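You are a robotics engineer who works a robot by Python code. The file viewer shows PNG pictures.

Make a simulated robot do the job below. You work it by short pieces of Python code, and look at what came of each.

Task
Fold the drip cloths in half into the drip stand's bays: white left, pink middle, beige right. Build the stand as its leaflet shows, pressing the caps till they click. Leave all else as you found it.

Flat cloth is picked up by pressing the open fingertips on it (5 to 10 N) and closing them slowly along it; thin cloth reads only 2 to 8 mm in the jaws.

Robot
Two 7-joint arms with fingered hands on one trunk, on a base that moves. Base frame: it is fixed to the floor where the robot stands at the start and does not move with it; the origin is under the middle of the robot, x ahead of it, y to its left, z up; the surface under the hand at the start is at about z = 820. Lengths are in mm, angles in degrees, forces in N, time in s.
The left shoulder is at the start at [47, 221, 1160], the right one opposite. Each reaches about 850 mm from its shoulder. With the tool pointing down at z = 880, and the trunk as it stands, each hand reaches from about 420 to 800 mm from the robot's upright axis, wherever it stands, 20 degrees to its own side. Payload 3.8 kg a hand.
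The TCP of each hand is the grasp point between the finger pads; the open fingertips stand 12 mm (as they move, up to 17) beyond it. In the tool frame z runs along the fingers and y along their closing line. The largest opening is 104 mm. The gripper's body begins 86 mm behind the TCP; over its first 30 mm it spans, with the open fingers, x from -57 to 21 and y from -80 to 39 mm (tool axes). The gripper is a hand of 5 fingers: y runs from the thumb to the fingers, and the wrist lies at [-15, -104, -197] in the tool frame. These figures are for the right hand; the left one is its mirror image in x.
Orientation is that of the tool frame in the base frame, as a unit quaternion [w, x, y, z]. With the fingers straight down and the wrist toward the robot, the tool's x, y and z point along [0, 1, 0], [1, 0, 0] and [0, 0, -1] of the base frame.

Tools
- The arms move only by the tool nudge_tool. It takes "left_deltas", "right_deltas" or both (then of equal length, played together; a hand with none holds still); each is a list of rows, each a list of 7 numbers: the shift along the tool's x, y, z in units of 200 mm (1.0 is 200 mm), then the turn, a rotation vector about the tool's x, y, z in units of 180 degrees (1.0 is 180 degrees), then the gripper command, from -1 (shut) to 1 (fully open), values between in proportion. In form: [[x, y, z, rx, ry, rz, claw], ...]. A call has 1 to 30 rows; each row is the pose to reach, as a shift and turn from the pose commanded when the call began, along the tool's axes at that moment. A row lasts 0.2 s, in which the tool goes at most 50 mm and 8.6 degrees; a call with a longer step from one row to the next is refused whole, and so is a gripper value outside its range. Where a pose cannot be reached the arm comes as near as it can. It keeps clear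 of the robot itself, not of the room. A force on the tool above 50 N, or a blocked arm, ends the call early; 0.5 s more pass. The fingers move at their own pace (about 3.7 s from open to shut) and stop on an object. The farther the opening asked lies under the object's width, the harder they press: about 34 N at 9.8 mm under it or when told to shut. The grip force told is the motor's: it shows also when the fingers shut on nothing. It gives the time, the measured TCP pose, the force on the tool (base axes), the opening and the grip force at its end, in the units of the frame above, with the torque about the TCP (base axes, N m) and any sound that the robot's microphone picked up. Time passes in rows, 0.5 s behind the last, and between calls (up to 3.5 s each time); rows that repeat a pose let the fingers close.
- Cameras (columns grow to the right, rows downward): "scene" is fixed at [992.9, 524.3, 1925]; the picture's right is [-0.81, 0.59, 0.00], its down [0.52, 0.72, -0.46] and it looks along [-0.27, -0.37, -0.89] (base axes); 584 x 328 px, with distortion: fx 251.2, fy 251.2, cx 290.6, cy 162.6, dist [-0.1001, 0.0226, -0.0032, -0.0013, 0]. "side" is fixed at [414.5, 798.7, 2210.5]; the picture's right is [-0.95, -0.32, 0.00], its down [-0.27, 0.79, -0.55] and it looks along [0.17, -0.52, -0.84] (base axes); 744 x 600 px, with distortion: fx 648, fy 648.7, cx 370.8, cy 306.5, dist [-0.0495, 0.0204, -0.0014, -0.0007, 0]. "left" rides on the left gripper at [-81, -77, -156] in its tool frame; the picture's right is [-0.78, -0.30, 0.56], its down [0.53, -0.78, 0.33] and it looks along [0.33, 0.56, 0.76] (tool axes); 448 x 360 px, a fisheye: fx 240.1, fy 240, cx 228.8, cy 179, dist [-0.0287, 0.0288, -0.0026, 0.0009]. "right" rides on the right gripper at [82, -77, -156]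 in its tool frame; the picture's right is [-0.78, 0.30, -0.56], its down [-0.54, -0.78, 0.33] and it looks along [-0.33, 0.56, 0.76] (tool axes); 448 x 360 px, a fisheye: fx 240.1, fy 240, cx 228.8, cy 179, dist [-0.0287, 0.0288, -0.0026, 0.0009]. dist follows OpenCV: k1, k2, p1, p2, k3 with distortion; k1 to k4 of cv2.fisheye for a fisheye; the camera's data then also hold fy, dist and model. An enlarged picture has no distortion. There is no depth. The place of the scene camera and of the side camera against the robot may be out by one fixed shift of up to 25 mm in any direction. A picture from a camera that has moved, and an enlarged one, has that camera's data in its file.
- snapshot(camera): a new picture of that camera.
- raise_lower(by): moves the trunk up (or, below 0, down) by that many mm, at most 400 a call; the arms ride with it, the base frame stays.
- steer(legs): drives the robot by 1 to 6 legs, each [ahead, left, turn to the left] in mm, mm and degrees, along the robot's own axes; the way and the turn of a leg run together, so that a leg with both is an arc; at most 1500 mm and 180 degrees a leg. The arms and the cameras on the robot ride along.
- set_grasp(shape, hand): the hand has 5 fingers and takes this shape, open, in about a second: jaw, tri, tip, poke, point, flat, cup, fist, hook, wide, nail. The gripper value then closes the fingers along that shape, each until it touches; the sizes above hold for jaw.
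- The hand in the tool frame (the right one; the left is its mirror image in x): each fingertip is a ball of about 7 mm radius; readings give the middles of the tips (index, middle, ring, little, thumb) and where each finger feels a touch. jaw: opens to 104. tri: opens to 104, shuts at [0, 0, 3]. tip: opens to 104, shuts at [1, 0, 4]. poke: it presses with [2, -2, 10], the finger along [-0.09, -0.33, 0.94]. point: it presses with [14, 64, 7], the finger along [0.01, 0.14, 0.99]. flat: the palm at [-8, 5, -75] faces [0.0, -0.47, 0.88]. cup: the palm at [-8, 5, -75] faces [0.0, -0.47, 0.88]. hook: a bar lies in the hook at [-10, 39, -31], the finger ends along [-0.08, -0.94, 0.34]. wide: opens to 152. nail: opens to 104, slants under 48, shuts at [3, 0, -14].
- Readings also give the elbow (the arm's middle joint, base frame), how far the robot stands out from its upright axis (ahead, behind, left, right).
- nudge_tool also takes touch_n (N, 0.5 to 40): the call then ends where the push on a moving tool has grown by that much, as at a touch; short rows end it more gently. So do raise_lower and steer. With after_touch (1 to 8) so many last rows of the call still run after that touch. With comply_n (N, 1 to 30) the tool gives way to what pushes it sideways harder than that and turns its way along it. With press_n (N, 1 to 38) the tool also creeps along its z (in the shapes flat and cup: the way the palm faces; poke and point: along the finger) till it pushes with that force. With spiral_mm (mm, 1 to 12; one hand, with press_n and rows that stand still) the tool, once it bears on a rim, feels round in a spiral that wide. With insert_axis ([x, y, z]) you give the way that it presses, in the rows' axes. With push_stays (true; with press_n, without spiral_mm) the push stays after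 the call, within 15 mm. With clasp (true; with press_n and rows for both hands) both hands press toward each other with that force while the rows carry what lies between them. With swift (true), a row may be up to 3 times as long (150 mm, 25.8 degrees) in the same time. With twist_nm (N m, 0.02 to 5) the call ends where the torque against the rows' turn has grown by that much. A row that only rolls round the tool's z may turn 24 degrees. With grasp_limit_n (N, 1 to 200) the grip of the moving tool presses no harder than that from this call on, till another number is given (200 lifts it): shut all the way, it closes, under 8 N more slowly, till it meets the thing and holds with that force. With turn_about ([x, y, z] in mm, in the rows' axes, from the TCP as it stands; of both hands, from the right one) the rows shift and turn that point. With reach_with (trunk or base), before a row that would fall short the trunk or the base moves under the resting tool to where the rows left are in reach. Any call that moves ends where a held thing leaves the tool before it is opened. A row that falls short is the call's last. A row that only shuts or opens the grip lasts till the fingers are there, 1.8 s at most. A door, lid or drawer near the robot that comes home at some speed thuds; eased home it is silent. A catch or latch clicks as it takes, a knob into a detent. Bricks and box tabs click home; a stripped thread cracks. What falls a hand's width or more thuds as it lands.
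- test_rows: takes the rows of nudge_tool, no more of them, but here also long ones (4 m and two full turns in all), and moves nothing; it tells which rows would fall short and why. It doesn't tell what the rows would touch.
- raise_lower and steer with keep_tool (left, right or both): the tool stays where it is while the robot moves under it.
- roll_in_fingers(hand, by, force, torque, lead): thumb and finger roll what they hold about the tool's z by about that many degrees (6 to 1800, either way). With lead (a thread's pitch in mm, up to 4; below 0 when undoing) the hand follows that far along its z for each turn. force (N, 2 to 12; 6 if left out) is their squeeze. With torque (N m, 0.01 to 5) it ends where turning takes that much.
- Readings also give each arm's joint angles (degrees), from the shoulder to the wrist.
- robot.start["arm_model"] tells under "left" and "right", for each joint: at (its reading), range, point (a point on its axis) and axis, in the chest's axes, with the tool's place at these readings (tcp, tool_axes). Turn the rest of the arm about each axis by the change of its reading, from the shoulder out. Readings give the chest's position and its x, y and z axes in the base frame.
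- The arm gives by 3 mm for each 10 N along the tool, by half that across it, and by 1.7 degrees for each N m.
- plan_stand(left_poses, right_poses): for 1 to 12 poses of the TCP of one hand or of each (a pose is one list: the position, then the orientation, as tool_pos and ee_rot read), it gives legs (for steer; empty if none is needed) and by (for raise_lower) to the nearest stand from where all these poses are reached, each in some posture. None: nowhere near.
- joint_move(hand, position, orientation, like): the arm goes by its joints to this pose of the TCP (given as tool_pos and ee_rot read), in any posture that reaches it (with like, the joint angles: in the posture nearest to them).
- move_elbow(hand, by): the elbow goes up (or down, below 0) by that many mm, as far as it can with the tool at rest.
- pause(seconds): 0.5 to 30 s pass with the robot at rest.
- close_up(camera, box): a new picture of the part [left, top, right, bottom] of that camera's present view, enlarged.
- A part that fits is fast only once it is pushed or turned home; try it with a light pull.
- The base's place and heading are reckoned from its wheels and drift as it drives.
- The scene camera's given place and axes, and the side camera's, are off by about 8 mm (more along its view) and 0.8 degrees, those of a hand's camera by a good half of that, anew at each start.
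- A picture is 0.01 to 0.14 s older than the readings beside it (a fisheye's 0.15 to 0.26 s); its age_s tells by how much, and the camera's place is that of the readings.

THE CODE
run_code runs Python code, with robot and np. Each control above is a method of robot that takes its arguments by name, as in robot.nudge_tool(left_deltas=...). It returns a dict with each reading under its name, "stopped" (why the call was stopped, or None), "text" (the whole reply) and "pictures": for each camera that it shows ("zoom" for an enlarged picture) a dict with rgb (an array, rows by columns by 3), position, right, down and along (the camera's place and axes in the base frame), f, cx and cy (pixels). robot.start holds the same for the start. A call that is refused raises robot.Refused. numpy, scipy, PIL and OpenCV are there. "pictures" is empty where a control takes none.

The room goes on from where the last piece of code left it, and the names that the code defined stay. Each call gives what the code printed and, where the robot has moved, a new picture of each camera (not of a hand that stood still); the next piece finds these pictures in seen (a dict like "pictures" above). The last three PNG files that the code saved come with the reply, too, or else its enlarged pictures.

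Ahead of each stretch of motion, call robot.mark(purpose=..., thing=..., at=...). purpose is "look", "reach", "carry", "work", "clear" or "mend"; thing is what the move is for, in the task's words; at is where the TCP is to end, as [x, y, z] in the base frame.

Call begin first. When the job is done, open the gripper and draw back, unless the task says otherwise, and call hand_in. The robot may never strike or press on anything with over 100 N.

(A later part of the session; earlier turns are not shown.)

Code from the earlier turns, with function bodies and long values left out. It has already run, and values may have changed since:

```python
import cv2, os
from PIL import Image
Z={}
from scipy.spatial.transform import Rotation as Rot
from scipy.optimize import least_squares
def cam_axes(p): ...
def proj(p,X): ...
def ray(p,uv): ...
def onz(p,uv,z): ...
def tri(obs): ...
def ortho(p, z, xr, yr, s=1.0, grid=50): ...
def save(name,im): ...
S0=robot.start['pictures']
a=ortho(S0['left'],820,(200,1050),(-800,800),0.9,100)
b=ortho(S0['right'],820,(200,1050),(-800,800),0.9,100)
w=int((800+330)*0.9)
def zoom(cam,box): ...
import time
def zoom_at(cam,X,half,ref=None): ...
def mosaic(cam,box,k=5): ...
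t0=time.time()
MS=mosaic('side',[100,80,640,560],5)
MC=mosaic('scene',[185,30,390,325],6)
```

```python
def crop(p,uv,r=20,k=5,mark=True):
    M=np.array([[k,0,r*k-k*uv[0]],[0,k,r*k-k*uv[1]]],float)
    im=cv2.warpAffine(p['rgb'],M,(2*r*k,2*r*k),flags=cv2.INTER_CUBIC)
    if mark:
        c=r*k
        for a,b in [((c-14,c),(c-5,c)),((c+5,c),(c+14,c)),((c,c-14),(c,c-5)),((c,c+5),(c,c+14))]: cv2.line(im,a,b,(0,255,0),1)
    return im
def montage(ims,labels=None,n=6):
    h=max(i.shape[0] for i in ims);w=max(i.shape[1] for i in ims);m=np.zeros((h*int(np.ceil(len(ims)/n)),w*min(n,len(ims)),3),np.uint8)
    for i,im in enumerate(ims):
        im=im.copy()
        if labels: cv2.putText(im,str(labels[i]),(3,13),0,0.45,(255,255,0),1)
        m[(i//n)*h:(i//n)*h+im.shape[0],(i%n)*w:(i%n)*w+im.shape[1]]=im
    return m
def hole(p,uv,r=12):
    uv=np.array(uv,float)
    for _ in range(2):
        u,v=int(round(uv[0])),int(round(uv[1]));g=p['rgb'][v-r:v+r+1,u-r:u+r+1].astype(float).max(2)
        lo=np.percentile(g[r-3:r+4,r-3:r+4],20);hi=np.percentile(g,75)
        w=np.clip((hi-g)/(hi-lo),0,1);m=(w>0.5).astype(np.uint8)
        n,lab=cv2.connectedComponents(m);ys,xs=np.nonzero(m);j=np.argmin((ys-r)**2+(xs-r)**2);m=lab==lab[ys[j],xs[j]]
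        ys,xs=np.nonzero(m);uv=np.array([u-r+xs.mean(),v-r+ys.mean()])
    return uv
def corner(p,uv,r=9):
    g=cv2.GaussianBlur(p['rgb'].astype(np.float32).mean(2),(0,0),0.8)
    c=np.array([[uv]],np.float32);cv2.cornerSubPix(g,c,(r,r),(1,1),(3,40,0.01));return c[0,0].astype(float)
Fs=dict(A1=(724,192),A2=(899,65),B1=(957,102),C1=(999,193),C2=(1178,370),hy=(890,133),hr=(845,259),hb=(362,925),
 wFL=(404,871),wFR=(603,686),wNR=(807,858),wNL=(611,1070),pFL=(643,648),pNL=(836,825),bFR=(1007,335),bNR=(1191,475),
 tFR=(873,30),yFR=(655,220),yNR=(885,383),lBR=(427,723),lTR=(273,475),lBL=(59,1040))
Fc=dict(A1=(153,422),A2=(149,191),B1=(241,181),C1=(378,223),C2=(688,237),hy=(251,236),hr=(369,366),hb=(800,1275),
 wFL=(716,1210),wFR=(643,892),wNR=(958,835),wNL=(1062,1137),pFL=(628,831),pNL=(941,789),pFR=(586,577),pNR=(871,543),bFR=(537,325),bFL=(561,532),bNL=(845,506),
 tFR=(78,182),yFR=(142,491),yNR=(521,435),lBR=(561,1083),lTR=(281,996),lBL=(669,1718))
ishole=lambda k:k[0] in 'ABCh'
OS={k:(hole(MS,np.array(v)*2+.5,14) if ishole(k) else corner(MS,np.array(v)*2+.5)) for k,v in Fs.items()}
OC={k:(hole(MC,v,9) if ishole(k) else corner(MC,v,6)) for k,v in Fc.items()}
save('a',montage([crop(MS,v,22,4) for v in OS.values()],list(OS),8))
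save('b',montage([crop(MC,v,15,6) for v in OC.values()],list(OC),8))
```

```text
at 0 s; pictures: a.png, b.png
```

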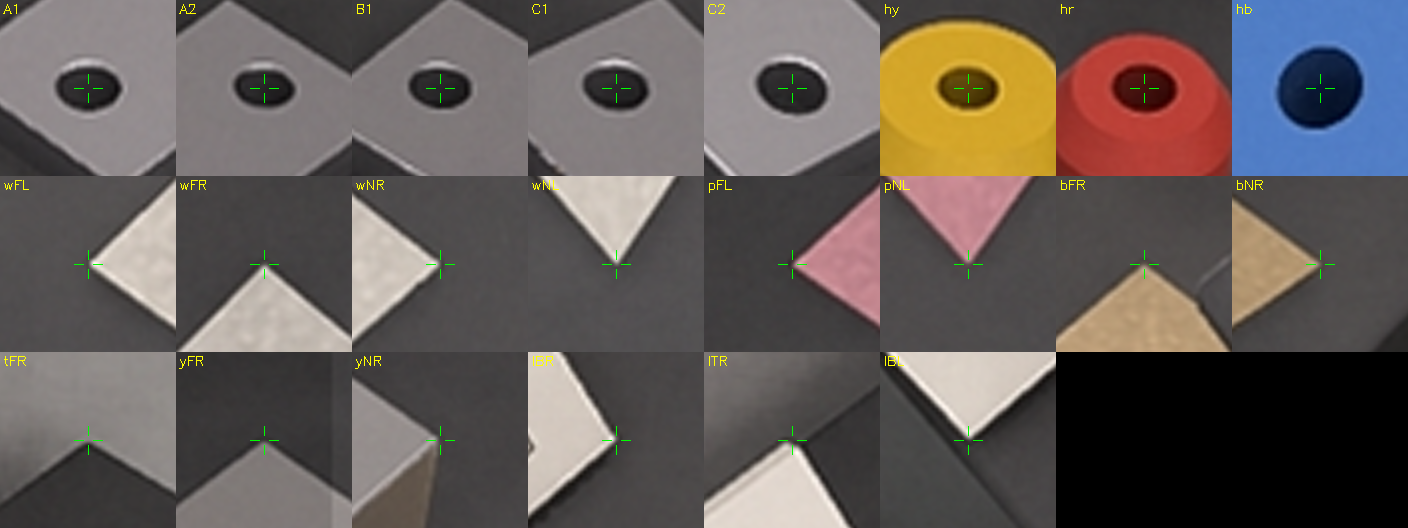

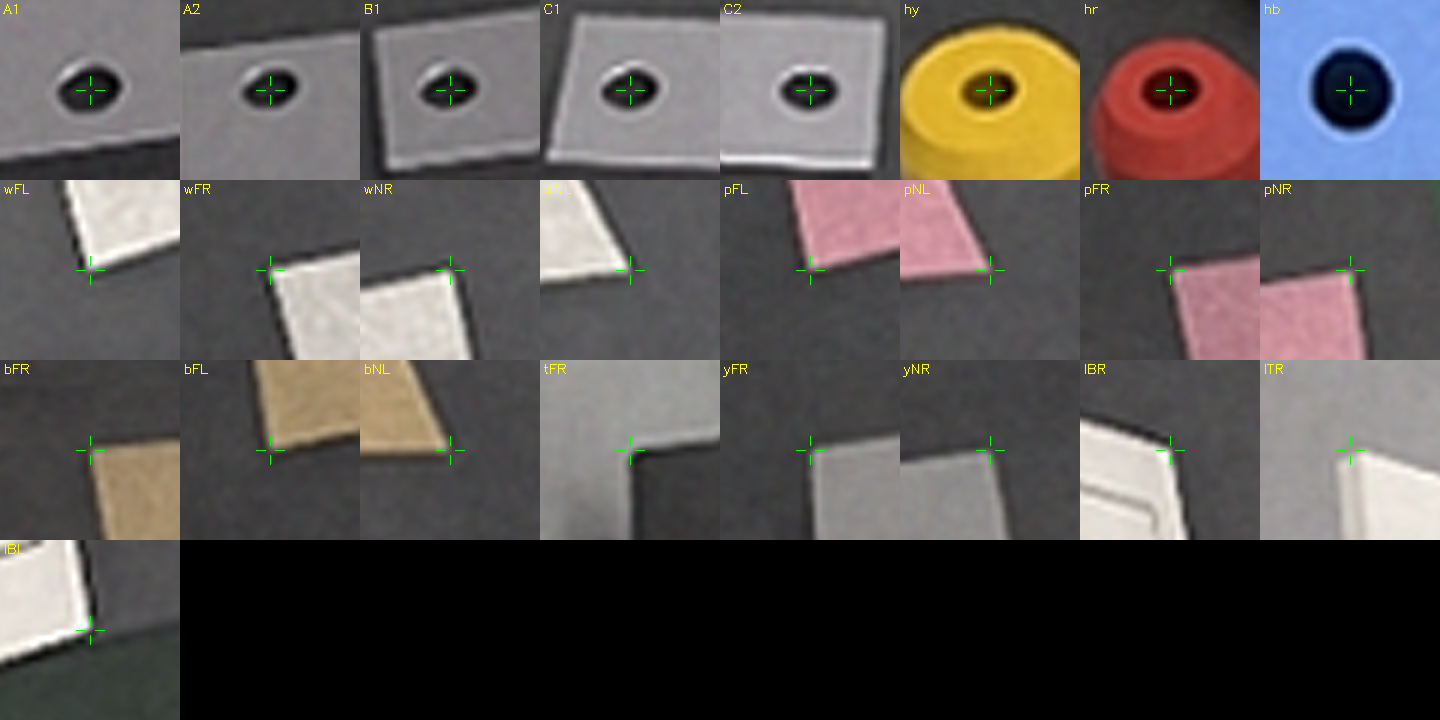

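```python
def zpx(cam,uv,half=38,ref=None):
    p=ref if ref is not None else S0[cam];H,W=p['rgb'].shape[:2]
    hx=half;hy=half if cam in('left','right') else half*H/W
    l=np.clip(uv[0]-hx,0,W-2*hx); t=np.clip(uv[1]-hy,0,H-2*hy)
    z=zoom(cam,[l,t,l+2*hx,t+2*hy]); X=np.asarray(p['position'])+300*ray(p,uv)[0]
    return z,proj(z,X)[0]
Fl=dict(pFR=(328,159),pNR=(322,346),pNL=(177,315),bFL=(362,145),bNL=(357,337),wNR=(161,310),yNR=(413,107),hr=(428,22))
Fr=dict(pFR=(79,43),bFL=(99,62),bFR=(181,208),C2=(128,351),B2=(272,354),hr=(242,85),yFR=(265,53),yNR=(141,79))
OL={};OR={}
for cam,F,O in (('left',Fl,OL),('right',Fr,OR)):
    for k,v in F.items():
        z,uv=zpx(cam,v,45)
        try: uv2=hole(z,uv,30 if k!='hr' else 16) if ishole(k) else corner(z,corner(z,uv,14),8)
        except Exception as e: uv2=uv;print(k,e)
        O[k]=(z,uv2)
save('a',montage([crop(z,v,44,2) for z,v in list(OL.values())+list(OR.values())],list(OL)+list(OR),8))
```

```text
at 0 s; pictures: a.png
```

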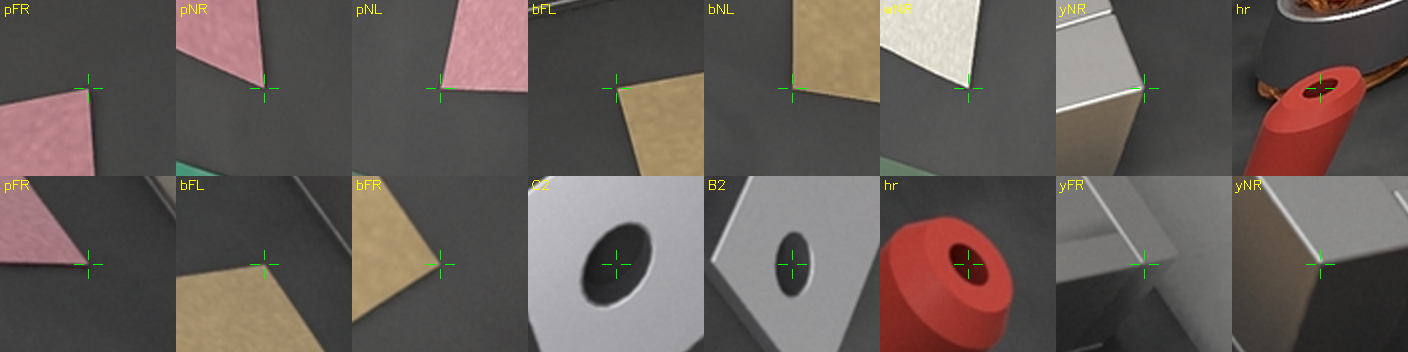

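```python
OR.pop('yFR')
def corr(p,c):
    q=dict(p);R=Rot.from_rotvec(np.radians(c[3:6])).as_matrix()
    q['position']=np.asarray(p['position'])+c[:3]
    for k in('right','down','along'): q[k]=R@np.asarray(p[k])
    return q
obs=[('side',MS,k,v) for k,v in OS.items()]+[('scene',MC,k,v) for k,v in OC.items()]+[('left',z,k,v) for k,(z,v) in OL.items()]+[('right',z,k,v) for k,(z,v) in OR.items()]
names=sorted(set(o[2] for o in obs));cams=['side','scene','left','right']
X0=[]
for n in names:
    o=[(p,v) for c,p,k,v in obs if k==n]
    X0.append(tri(o)[0] if len(o)>1 else onz(o[0][0],o[0][1],821)[0])
def res(x,show=False):
    C={c:x[6*i:6*i+6] for i,c in enumerate(cams)};zc=x[24];zb=x[25];P=dict(zip(names,x[26:].reshape(-1,3)));r=[]
    for c,p,k,v in obs:
        q=corr(p,C[c]);d=ray(q,v)[0];e=np.cross(P[k]-q['position'],d);r+=list(e/0.4)
        if show and np.linalg.norm(e)>0.5: print(c,k,np.linalg.norm(e).round(2))
    for c in cams:
        r+=list(C[c][:3]/(16 if c in('side','scene') else 4));r+=list(C[c][3:]/(0.6 if c in('side','scene') else 0.4))
    for n in names:
        if n[0] in 'wpb': r.append((P[n][2]-zc)/0.3)
        if n[0] in 'ABC': r.append((P[n][2]-zb)/0.4)
    r.append((zc-821.5)/5)
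    return np.array(r)
sol=least_squares(res,np.r_[np.zeros(24),821,823,np.ravel(X0)],loss='soft_l1');res(sol.x,True)
CC={c:sol.x[6*i:6*i+6] for i,c in enumerate(cams)};P=dict(zip(names,sol.x[26:].reshape(-1,3)))
np.set_printoptions(precision=1,suppress=True,linewidth=160)
for c in cams: print(c,CC[c][:3],[round(a,2) for a in CC[c][3:]])
print(sol.x[24:26])
for n in names: print(n,P[n])
print('tray ang',np.degrees(np.arctan2(*(P['yFR']-P['yNR'])[[1,0]])), np.linalg.norm(P['yFR']-P['yNR']))
for b in 'ABC': print(b,np.linalg.norm(P[b+'1']-P[b+'2']))
```

```text
side [-8.2  2.3 -5.1] [np.float64(0.22), np.float64(0.45), np.float64(-0.27)]
scene [ 7.   2.4 -3.5] [np.float64(0.06), np.float64(0.11), np.float64(-0.17)]
left [-1.3 -3.9  1.4] [np.float64(-0.46), np.float64(-0.2), np.float64(-0.07)]
right [1.3 3.2 1.6] [np.float64(0.23), np.float64(-0.12), np.float64(0.22)]
[816.5 823.1]
A1 [ 805.  -569.9  823.1]
A2 [ 662.3 -856.1  823.1]
B1 [ 576.7 -812.6  823.1]
B2 [ 286.2 -677.3  823.1]
C1 [ 492.8 -673.6  823. ]
C2 [ 245.9 -469.5  823.1]
bFL [ 563.1 -236.7  816.4]
bFR [ 437.5 -464.5  816.4]
bNL [ 334.  -106.7  816.4]
bNR [ 208.6 -334.6  816.5]
hb [813.3 420.1 888. ]
hr [ 627.4 -448.6  889. ]
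hy [ 631.5 -659.1  889.7]
lBL [1037.3  577.9  819.4]
lBR [858.8 196.3 819.7]
lTR [ 995.9  131.7 1080.5]
pFL [692.8  50.6 816.5]
pFR [ 575.  -181.8  816.4]
pNL [459.2 172.6 816.4]
pNR [341.4 -60.  816.5]
tFR [ 713.5 -924.4  814.9]
wFL [821.2 340.9 816.5]
wFR [715.7 102.3 816.4]
wNL [581.3 450.5 816.5]
wNR [476.  212.5 816.4]
yFR [ 857.5 -469.6  856.7]
yNR [ 545.9 -324.   856.5]
tray ang -25.031208526947122 343.9364940987985
A 319.8632202420422
B 320.5505932000713
C 320.30171238620574
at 0 s; pictures: none, as the robot has not moved
```

```python
TH=np.radians(-25.03)
RT=np.array([[np.cos(TH),-np.sin(TH),0],[np.sin(TH),np.cos(TH),0],[0,0,1]])  # table->base
def T2B(p): return np.asarray(p,float)@RT.T
def B2T(p): return np.asarray(p,float)@RT
def toT(p):
    q=dict(p)
    for k in('position','right','down','along'): q[k]=B2T(p[k])
    return q
def fix(cam,p): return toT(corr(p,CC[cam]))
MSt=fix('side',MS);MCt=fix('scene',MC)
PT={k:B2T(v) for k,v in P.items()}
for k,v in PT.items(): print(k,v)
save('a',ortho(MCt,816,(280,1080),(-600,1000),0.95,50))
save('b',ortho(MSt,856.6,(580,1020),(-120,540),2.0,20))
save('c',ortho(MCt,856.6,(580,1020),(-120,540),2.0,20))
```

```text
A1 [ 970.6 -175.8  823.1]
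A2 [ 962.4 -495.5  823.1]
B1 [ 866.4 -492.3  823.1]
B2 [ 545.8 -492.6  823.1]
C1 [ 731.5 -401.9  823. ]
C2 [ 421.5 -321.3  823.1]
bFL [610.4  23.8 816.4]
bFR [ 592.9 -235.7  816.4]
bNL [347.8  44.6 816.4]
bNR [ 330.6 -214.9  816.5]
hb [559.2 724.7 888. ]
hr [ 758.2 -141.   889. ]
hy [ 851.1 -330.1  889.7]
lBL [695.4 962.5 819.4]
lBR [695.  541.2 819.7]
lTR [ 846.7  540.7 1080.5]
pFL [606.4 339.  816.5]
pFR [597.9  78.5 816.4]
pNL [343.1 350.7 816.4]
pNR [334.8  90.1 816.5]
tFR [1037.6 -535.7  814.9]
wFL [599.9 656.3 816.5]
wFR [605.2 395.5 816.4]
wNL [336.1 654.1 816.5]
wNR [341.4 393.9 816.4]
yFR [975.6 -62.7 856.7]
yNR [631.7 -62.6 856.5]
at 0 s; pictures: a.png, b.png, c.png
```

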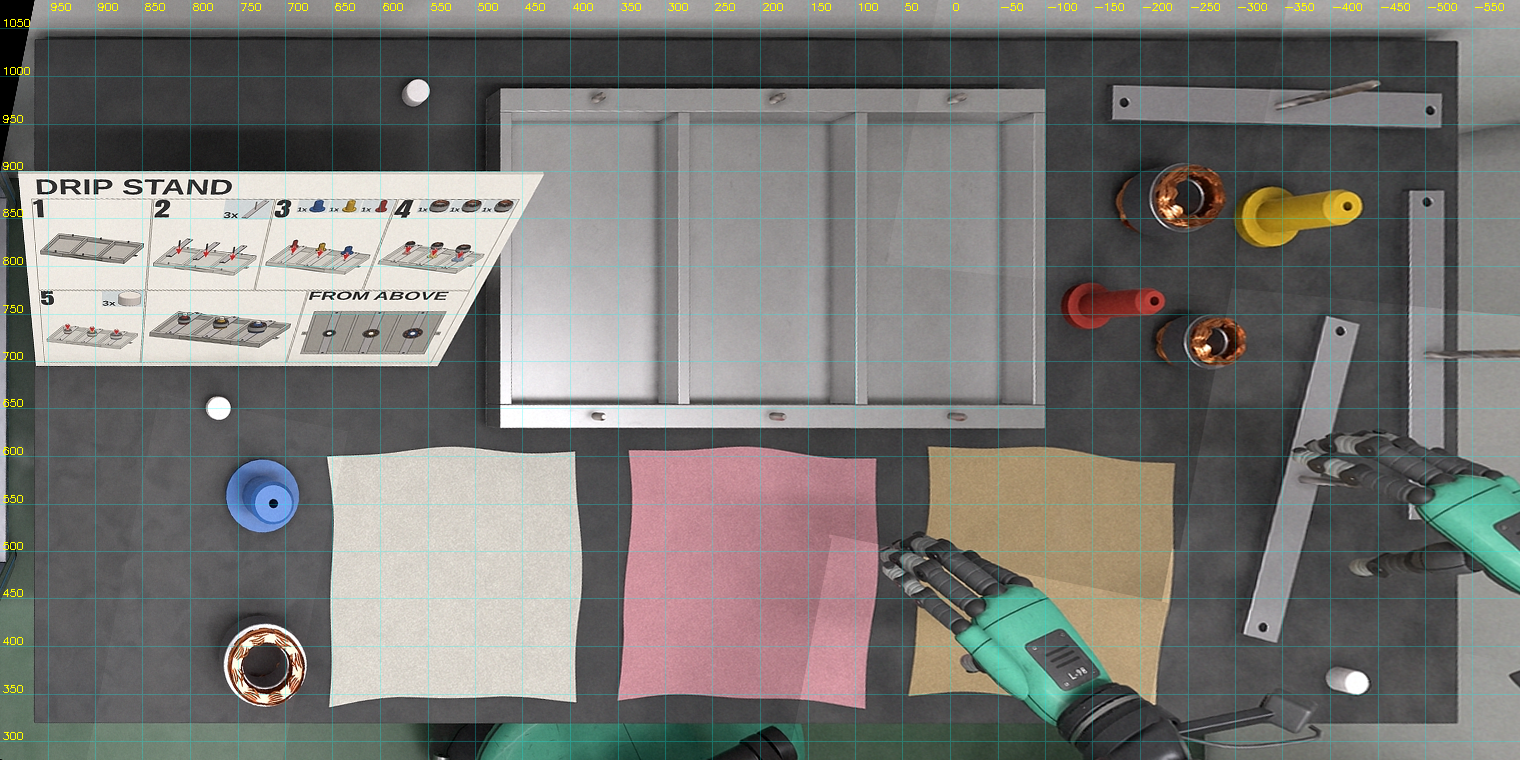

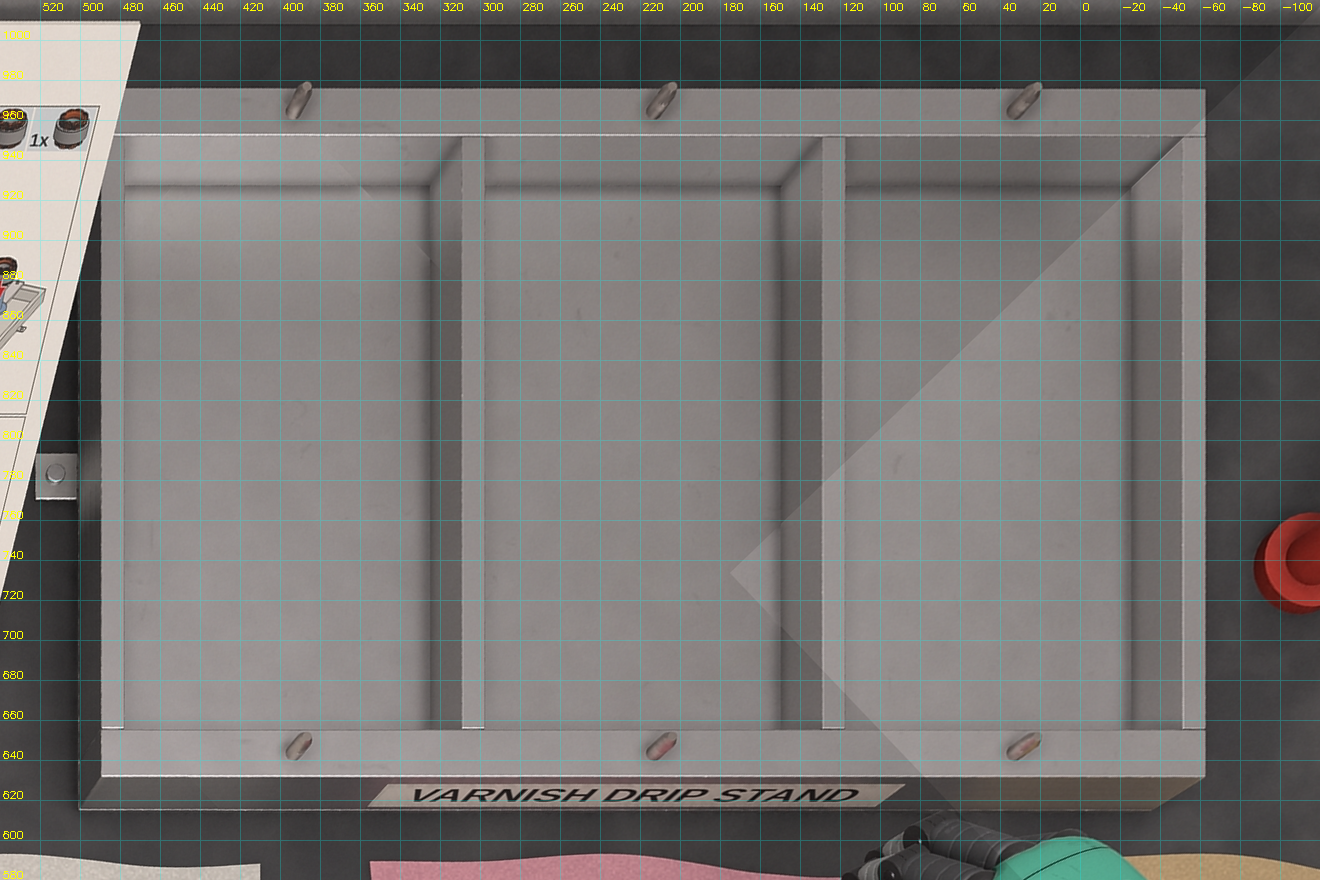

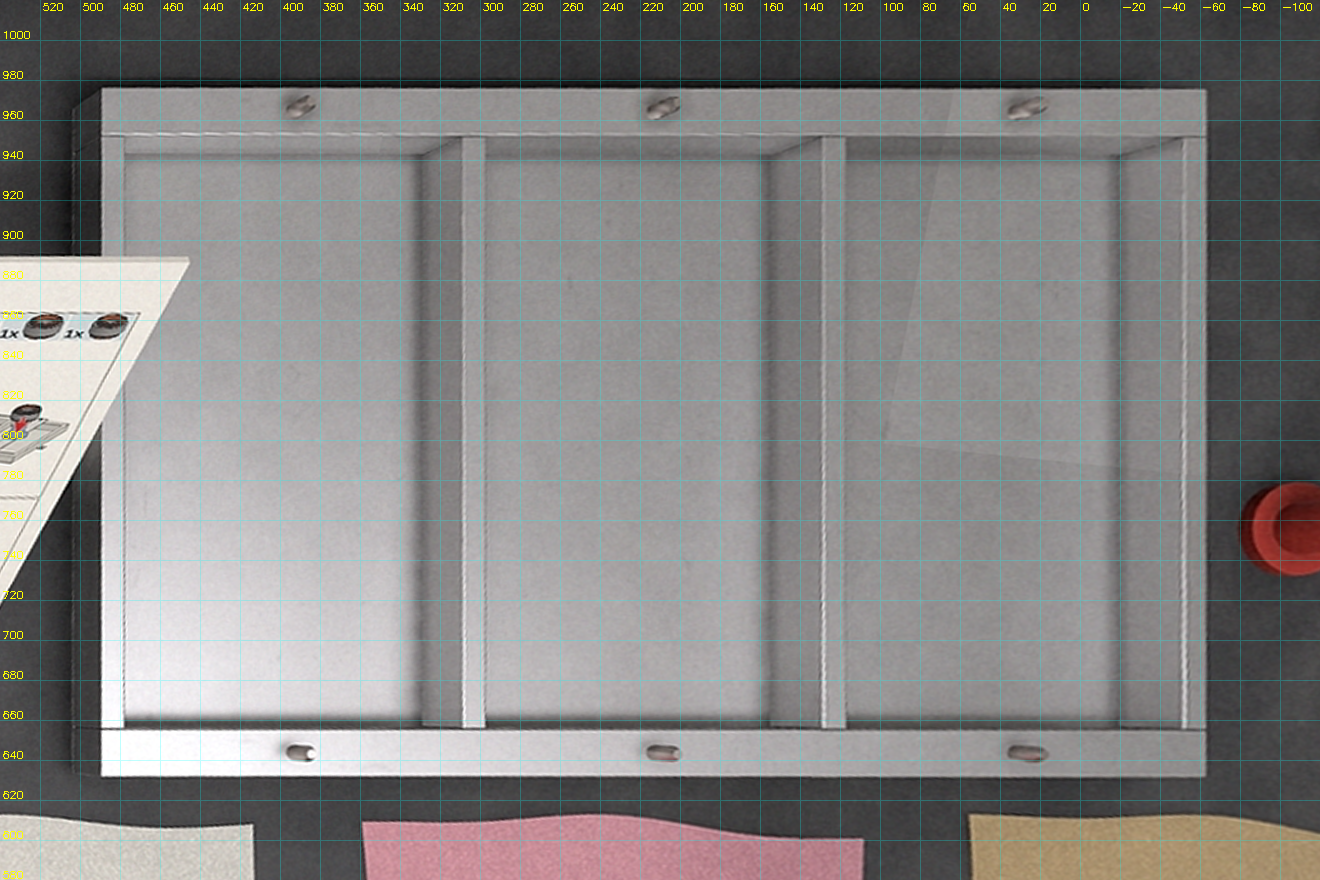

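```python
ms=lambda u,v:np.array([u*2+.5,v*2+.5])
print('floor-wall right',onz(MSt,[ms(1297,400),ms(1340,432)],0), 'leg foot',onz(MSt,[ms(1140,672)],0))
print('corner line side',onz(MSt,[ms(1090,0)],800),onz(MSt,[ms(1060,135)],500),ray(MSt,[ms(1090,0),ms(1060,135)]))
# corner line as crossing of two planes
def plane(p,a,b):
    d=ray(p,[a,b]);n=np.cross(d[0],d[1]);return n/np.linalg.norm(n),np.asarray(p['position'])
n1,o1=plane(MSt,ms(1088,5),ms(1061,130));n2,o2=plane(MCt,(118,10),(172,160))
for z in(400,800): print('corner',np.linalg.solve([n1,n2,[0,0,1]],[n1@o1,n2@o2,z]))
print('rack foot',onz(MCt,[(958,440)],0))
print('base front',tri([(MSt,ms(1111,1083)),(MCt,(1081,826))]),tri([(MSt,ms(1003,1197)),(MCt,(1092,980))]))
print('base edge',onz(MSt,[ms(1000,960),ms(1025,880),ms(990,1050)],300))
print('ring',tri([(MSt,ms(1290,680)),(MCt,(1150,300))]))
print('linkage',tri([(MSt,ms(1095,1005)),(MCt,(1072,765))]),tri([(MSt,ms(1195,700)),(MCt,(928,620))]))
def elev(p,c,zr=(805,925),w=55,s=3):
    # picture of the upright plane through c that faces the camera
    d=np.array([c[0],c[1]])-np.asarray(p['position'])[:2];d/=np.linalg.norm(d);r=np.array([d[1],-d[0]])
    A,Zz=np.meshgrid(np.arange(-w,w,1/s),np.arange(zr[1],zr[0],-1/s))
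    Pp=np.stack([c[0]+A.ravel()*r[0],c[1]+A.ravel()*r[1],Zz.ravel()],1);uv=proj(p,Pp).astype(np.float32)
    im=cv2.remap(np.ascontiguousarray(p['rgb']),uv[:,0].reshape(A.shape),uv[:,1].reshape(A.shape),cv2.INTER_CUBIC);ov=im.copy()
    for z in range(int(np.ceil(zr[0]/10))*10,int(zr[1]),10):
        v=int((zr[1]-z)*s);cv2.line(ov,(0,v),(im.shape[1],v),(0,255,255),1)
    for a in range(-int(w//10)*10,int(w),10): cv2.line(ov,(int((a+w)*s),0),(int((a+w)*s),im.shape[0]),(0,255,255) if a else (255,0,255),1)
    im=cv2.addWeighted(im,.75,ov,.25,0)
    for z in range(int(np.ceil(zr[0]/10))*10,int(zr[1]),10): cv2.putText(im,str(z),(1,int((zr[1]-z)*s)-1),0,.35,(255,255,0),1)
    return im
pts=dict(pinA=((819,70),(123,231)),pinB=((1075,110),(380,89)),cap1=((266,917),(679,1390)),cap2=((1266,349),(723,165)),stM=((808,199),(252,352)),stS=((924,250),(404,308)),stL=((496,1069),(1036,1237)),d0=((576,629),(594,869)),d1=((357,443),(172,944)))
for k,(a,b) in pts.items(): print(k,tri([(MSt,ms(*a)),(MCt,b)]))
```

```text
floor-wall right [[  466.  -1132.3     0. ]
 [  374.6 -1122.7     0. ]] leg foot [[ 352.  -493.6    0. ]]
corner line side [[ 875.6 -795.7  800. ]] [[ 903.8 -867.8  500. ]] [[ 0.4 -0.7 -0.6]
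 [ 0.3 -0.7 -0.7]]
corner [ 1040.3 -1131.2   400. ]
corner [ 1039.9 -1102.1   800. ]
rack foot [[-118.  -685.2    0. ]]
base front (array([ 16.8, 160.1, 264.5]), [np.float64(0.03431763044047767), np.float64(0.03431763044062384)]) (array([ 31.3, 323.6, 163.4]), [np.float64(0.7907852594495388), np.float64(0.7907852594495267)])
base edge [[201.  144.9 300. ]
 [241.1  41.3 300. ]
 [142.9 240.1 300. ]]
ring (array([ 110.8,   56.4, 1019.1]), [np.float64(10.748386829247258), np.float64(10.748386829247355)])
linkage (array([ 80.5, 174.1, 459. ]), [np.float64(2.239288370332072), np.float64(2.2392883703318676)]) (array([199.8, -83.3, 537.1]), [np.float64(71.46239372441096), np.float64(71.4623937244111)])
pinA (array([ 965.7, -333.9,  911.2]), [np.float64(0.09773871401005071), np.float64(0.09773871401031804)])
pinB (array([ 705.2, -488. ,  911.6]), [np.float64(0.16860289997696631), np.float64(0.1686028999774254)])
cap1 (array([651.3, 772.1, 825.6]), [np.float64(1.33880340081665), np.float64(1.3388034008167777)])
cap2 (array([ 365.8, -407.7,  831. ]), [np.float64(1.1385511314820274), np.float64(1.1385511314817556)])
stM (array([ 864.4, -202.9,  864.8]), [np.float64(0.7098102623408108), np.float64(0.7098102623408278)])
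stS (array([ 717.8, -234.3,  862.8]), [np.float64(0.42682624698983107), np.float64(0.4268262469898892)])
stL (array([392.3, 728.6, 871.6]), [np.float64(0.8666177569599115), np.float64(0.8666177569597575)])
d0 (array([642.4, 391.7, 871.5]), [np.float64(1.8880906491075318), np.float64(1.8880906491074687)])
d1 (array([965.9, 390.1, 868.7]), [np.float64(2.0529151145129405), np.float64(2.0529151145128948)])
at 0 s; pictures: none, as the robot has not moved
```

```python
items=dict(pinA=(966.5,-335.6),red=(758.2,-141),yel=(851.1,-330.1),blue=(559.2,724.7),stM=(864.4,-202.9),stS=(717.8,-234.3),stL=(392.3,728.6),cap2=(365.8,-407.7))
save('a',montage([elev(MSt,c,(785,945),55,3) for c in items.values()],list(items),4))
ims=[];labs=[]
for k,c,z in [('red',(758.2,-141),889),('red',(758.2,-141),823),('yel',(851.1,-330.1),889),('yel',(851.1,-330.1),823),('blue',(559.2,724.7),888),('blue',(559.2,724.7),822),('stM',(864.4,-202.9),856),('stS',(717.8,-234.3),853),('stL',(392.3,728.6),860),('cap1',(651,772),835),('cap2',(365.8,-407.7),835),('barA',(970.6,-175.8),824)]:
    ims.append(ortho(MSt,z,(c[0]-50,c[0]+50),(c[1]-50,c[1]+50),3.5,10));labs.append('   '+k)
save('b',montage(ims,labs,4))
```

```text
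at 0 s; pictures: a.png, b.png
```

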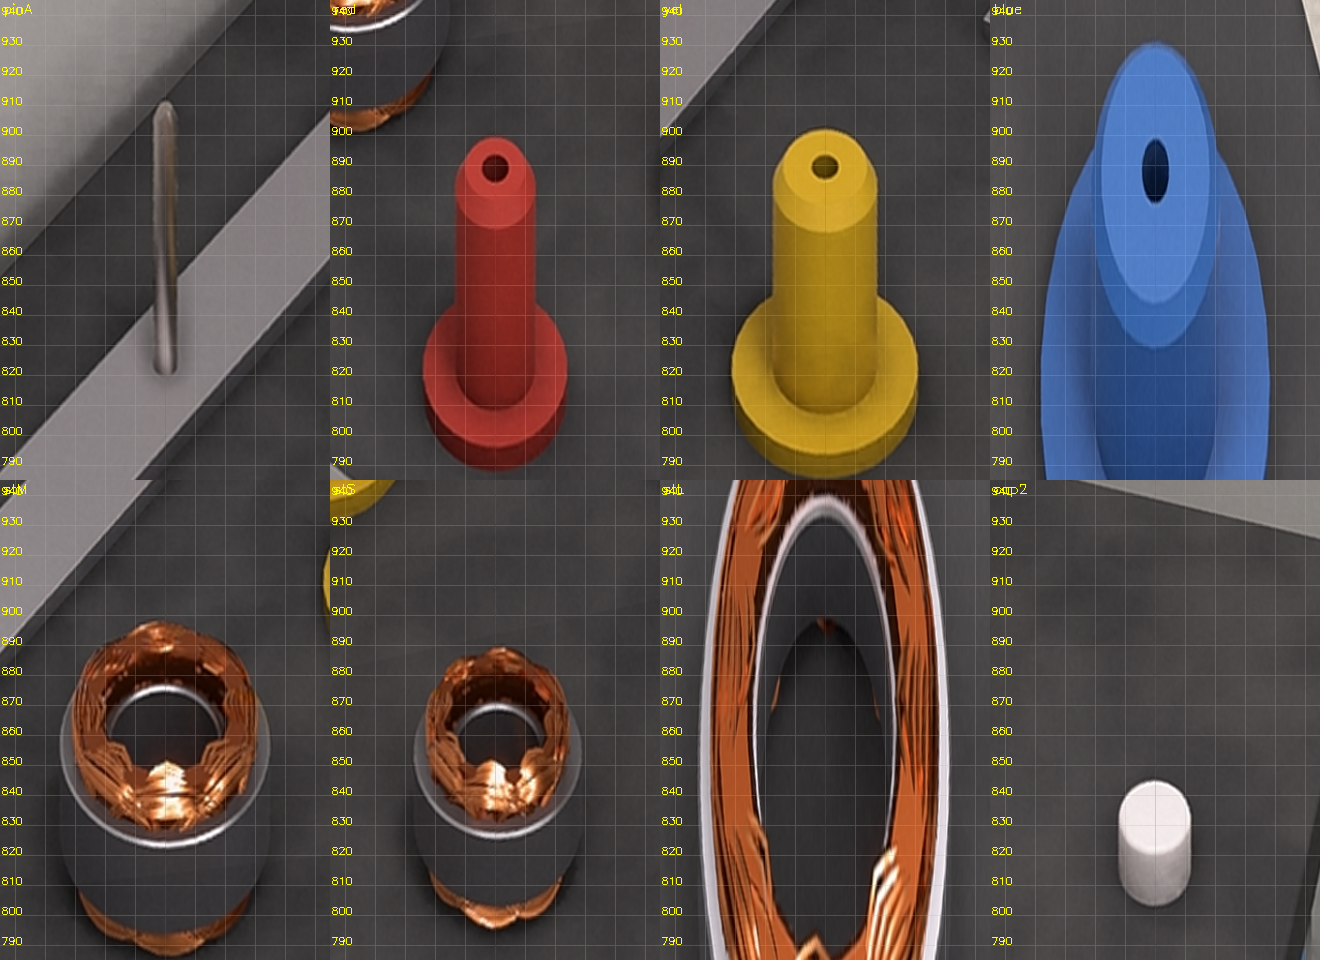

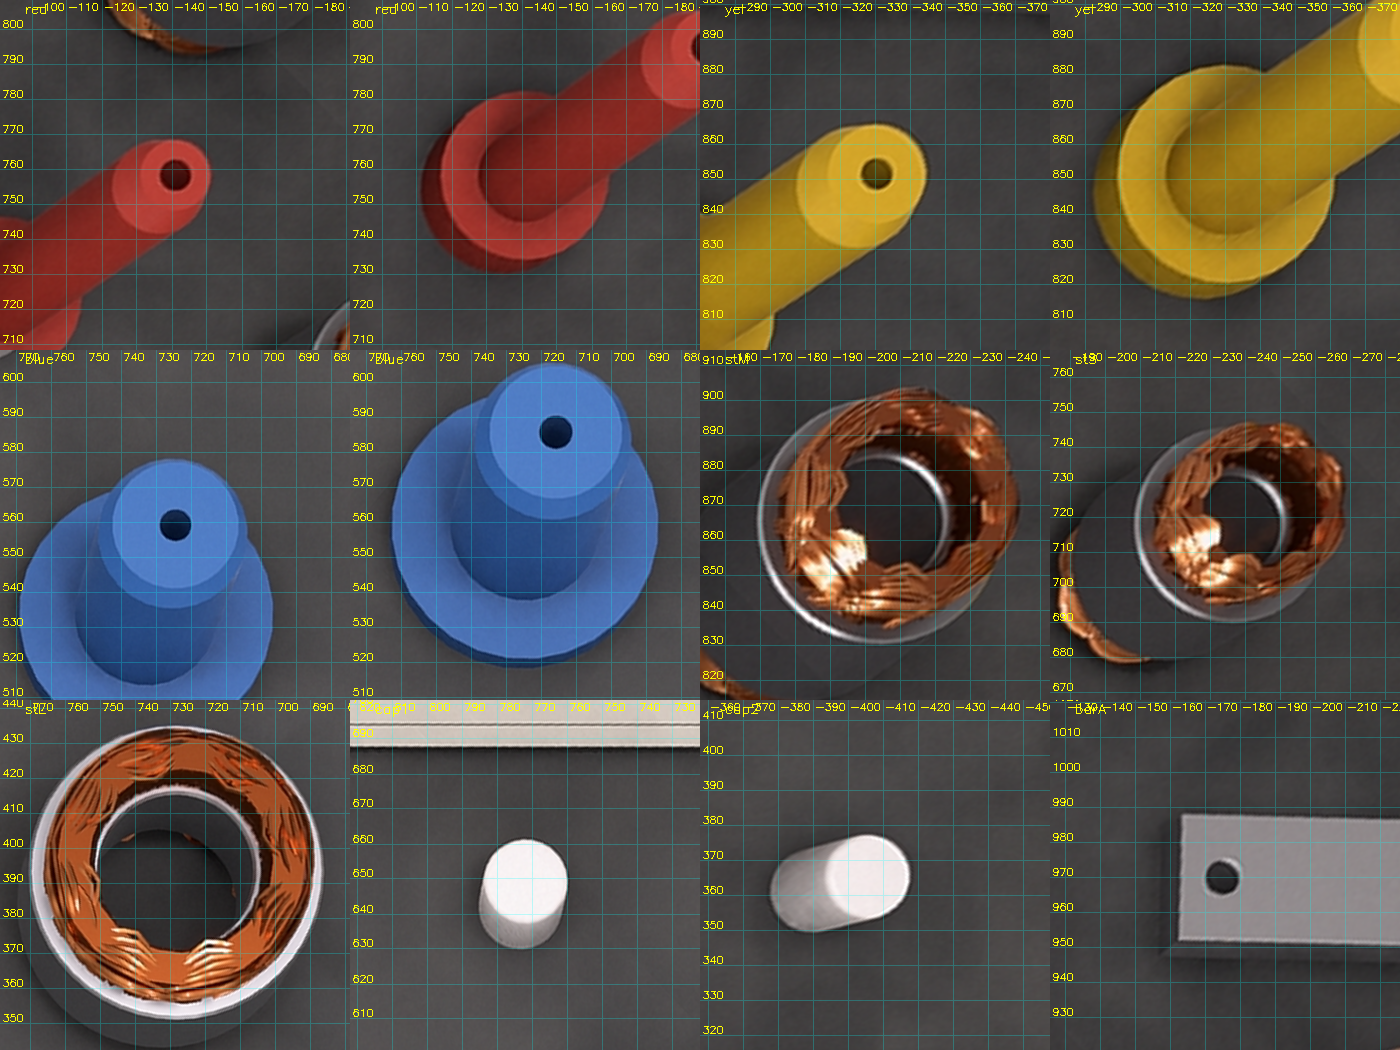

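```python
AM=robot.start['arm_model']
def q2R(q): return Rot.from_quat([q[1],q[2],q[3],q[0]]).as_matrix()
def R2q(R):
    q=Rot.from_matrix(R).as_quat();return [float(q[3]),float(q[0]),float(q[1]),float(q[2])]
def toolR(yaw,pitch=0,roll=0):
    # table axes. yaw: heading of tool y from +u (deg, ccw). pitch>0: fingers swing toward tool y. roll>0: fingers swing toward tool x
    a=np.radians(yaw);y=np.array([np.cos(a),np.sin(a),0]);z=np.array([0,0,-1.]);x=np.cross(y,z)
    return np.stack([x,y,z],1)@Rot.from_euler('x',-pitch,degrees=True).as_matrix()@Rot.from_euler('y',roll,degrees=True).as_matrix()
def poseB(p,R): return [float(a) for a in T2B(p)]+R2q(RT@R)
def show_stand(lab,L=None,Rr=None):
    kw={}
    if L: kw['left_poses']=[poseB(*a) for a in L]
    if Rr: kw['right_poses']=[poseB(*a) for a in Rr]
    r=robot.plan_stand(**kw);print(lab,'|',r['text'] if r else r);return r
for u in(700,800,900,1000,1100,1300):
    r=robot.plan_stand(right_poses=[[u,-221,835,0,.7071,.7071,0]]);print(u,r['text'])
print(r.keys())
for u in(700,800,900,1000):
    r=robot.plan_stand(right_poses=[[u,0,835]+R2q(toolR(90))]);print(u,r['text'])
print(robot.test_rows(right_deltas=[[1.27,2.1,0.5,0,0,0,1]])['text'])
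```

```text
700 legs: [[75.0, 0.0, 0.0]]
by: 0.0
800 legs: [[150.0, 0.0, 0.0]]
by: -100.0
900 legs: [[225.0, 0.0, 0.0]]
by: -100.0
1000 legs: [[225.0, 75.0, 0.0], [0.0, 0.0, 30.0]]
by: -100.0
1100 legs: None
by: None
1300 legs: None
by: None
dict_keys(['stopped', 'text', 'legs', 'by', 'pictures'])
700 legs: [[150.0, 0.0, 0.0]]
by: -100.0
800 legs: [[225.0, 75.0, 0.0]]
by: -100.0
900 legs: [[300.0, 225.0, 0.0], [0.0, 0.0, 15.0]]
by: -100.0
1000 legs: [[300.0, 225.0, 0.0], [0.0, 0.0, 30.0]]
by: -100.0
right hand would fall short: row 1 (row 1: joint 2, 7 at its end (1 is at the shoulder); short by 308.0 mm and 1.0 degrees; the last pose is in reach with the trunk moved by -100.0 mm; with reach_with the robot looks for a place from which the rows are in reach)
right fingertips at the last pose, as now bent (base frame): [[870.0, -219.0, 834.0], [871.0, -236.0, 833.0], [871.0, -253.0, 837.0], [869.0, -268.0, 856.0], [753.0, -224.0, 835.0]]
at 0 s; pictures: scene, side
```

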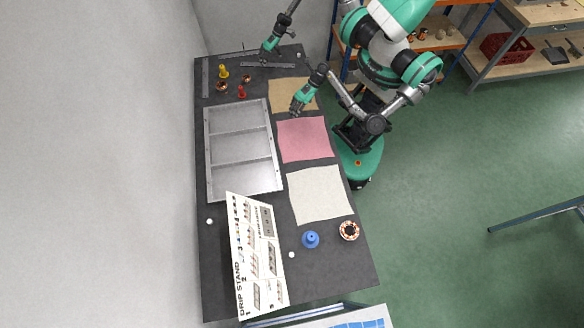

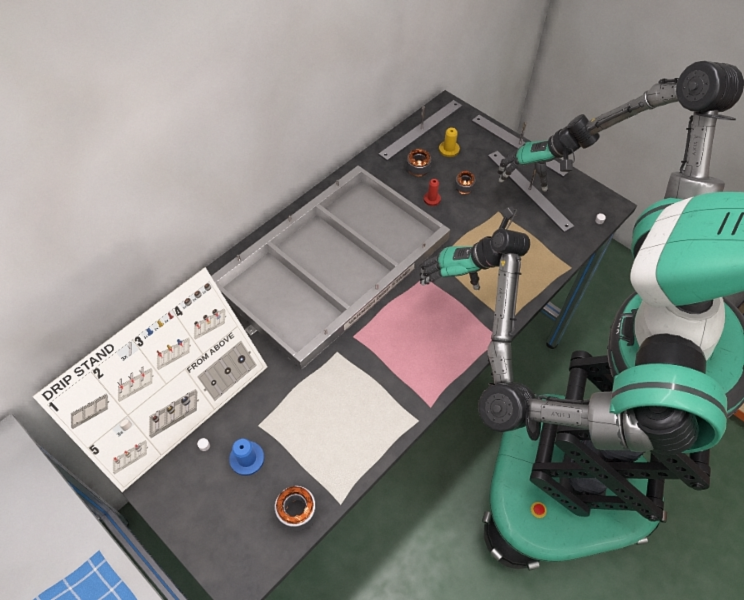

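```python
ST=dict(robot.start)
def cur(h):
    return B2T(ST[h+'_tool_pos']),RT.T@q2R(ST[h+'_ee_rot'])
def row(p0,R0,p,R,g):
    return [float(a) for a in np.r_[R0.T@(np.asarray(p)-p0)/200,Rot.from_matrix(R0.T@R).as_rotvec()/np.pi,g]]
def test(h,poses):
    p0,R0=cur(h);return robot.test_rows(**{h+'_deltas':[row(p0,R0,p,R,1) for p,R in poses]})['text'].split('\n')[0]
import re
for yaw,y in((0,-221),(90,-100),(45,-150)):
    for x in range(650,1000,40):
        t=test('right',[(B2T([x,y,835]),RT.T@toolR(yaw))])
        m=re.search(r'the last pose(.*?)(; with reach|\)$)',t)
        print(yaw,x,m.group(1) if m else t[:150])
```

```text
0 650 every row is in reach
0 690 
0 730 
0 770  is in reach with the trunk moved by -150.0 mm
0 810  is in reach with the trunk moved by -100.0 mm
0 850  is in reach with the trunk moved by -200.0 mm
0 890  from here; it does with the base 100.0 mm ahead and 0.0 to the left and the trunk moved by -150.0
0 930  from here; it does with the base 200.0 mm ahead and 0.0 to the left and the trunk moved by -150.0
0 970  from here; it does with the base 200.0 mm ahead and 0.0 to the left and the trunk moved by -150.0
90 650  is in reach with the trunk moved by -150.0 mm
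90 690  is in reach with the trunk moved by -100.0 mm
90 730  is in reach with the trunk moved by -200.0 mm
90 770  from here; it does with the base 100.0 mm ahead and 0.0 to the left and the trunk moved by -150.0
90 810  from here; it does with the base 200.0 mm ahead and 0.0 to the left and the trunk moved by -150.0
90 850  from here; it does with the base 200.0 mm ahead and 0.0 to the left and the trunk moved by -150.0
90 890  from here; it does with the base 300.0 mm ahead and 0.0 to the left
90 930  from here; it does with the base 300.0 mm ahead and 0.0 to the left and the trunk moved by -150.0
90 970  from here; it does with the base 300.0 mm ahead and 0.0 to the left and the trunk moved by -150.0
45 650 
45 690 
45 730  is in reach with the trunk moved by -150.0 mm
45 770  is in reach with the trunk moved by -100.0 mm
45 810  is in reach with the trunk moved by -200.0 mm
45 850  from here; it does with the base 200.0 mm ahead and 0.0 to the left
45 890  from here; it does with the base 200.0 mm ahead and 0.0 to the left and the trunk moved by -150.0
45 930  from here; it does with the base 200.0 mm ahead and 0.0 to the left and the trunk moved by -150.0
45 970  from here; it does with the base 300.0 mm ahead and 0.0 to the left
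at 0 s; pictures: scene, side
```

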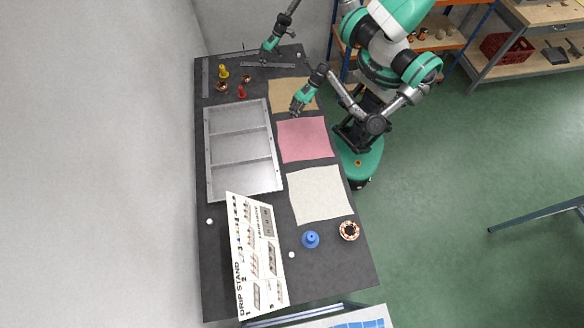

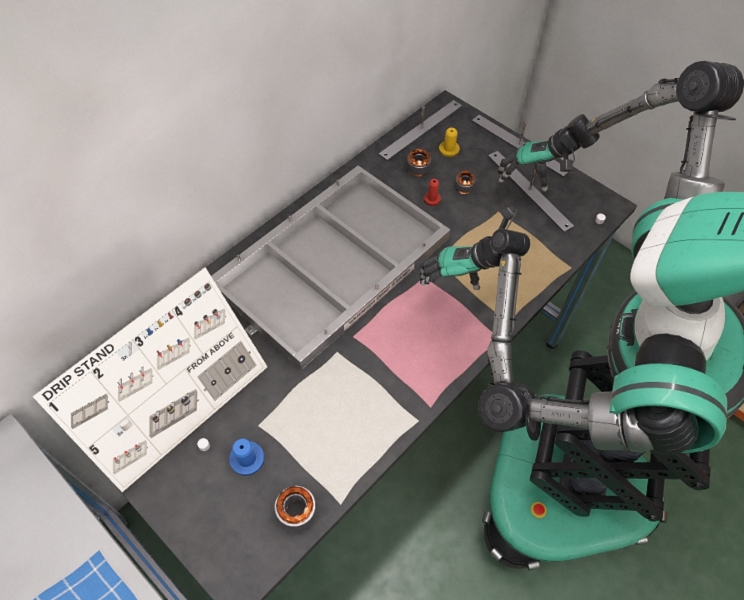

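```python
za=zoom('side',[480,170,744,600]);zb=zoom('scene',[300,0,460,200])
print(za['f'],za['cx'],za['cy'],zb['f'],zb['cx'],zb['cy'])
def ring(im,p,c,r,z,col):
    a=np.linspace(0,2*np.pi,90);uv=proj(p,np.c_[c[0]+r*np.cos(a),c[1]+r*np.sin(a),np.full(90,z)]);cv2.polylines(im,[uv.round().astype(np.int32)],True,col,1)
zc=zoom('side',[580,260,744,420]);zd=zoom('scene',[335,20,435,130])
for n,z,c in(('a',zc,'side'),('b',zd,'scene')):
    im=z['rgb'].copy();q=corr(z,CC[c])
    ring(im,q,(0,0),150,900,(255,0,0));ring(im,q,(0,0),150,1000,(255,255,0));ring(im,q,(0,0),150,800,(0,0,255))
    save(n,cv2.resize(im,None,fx=1.5,fy=1.5))
save('c',cv2.resize(zb['rgb'],None,fx=2,fy=2))
```

```text
889.7 211.6 189.7 382.6 144.9 266.6
at 0 s; pictures: a.png, b.png, c.png
```

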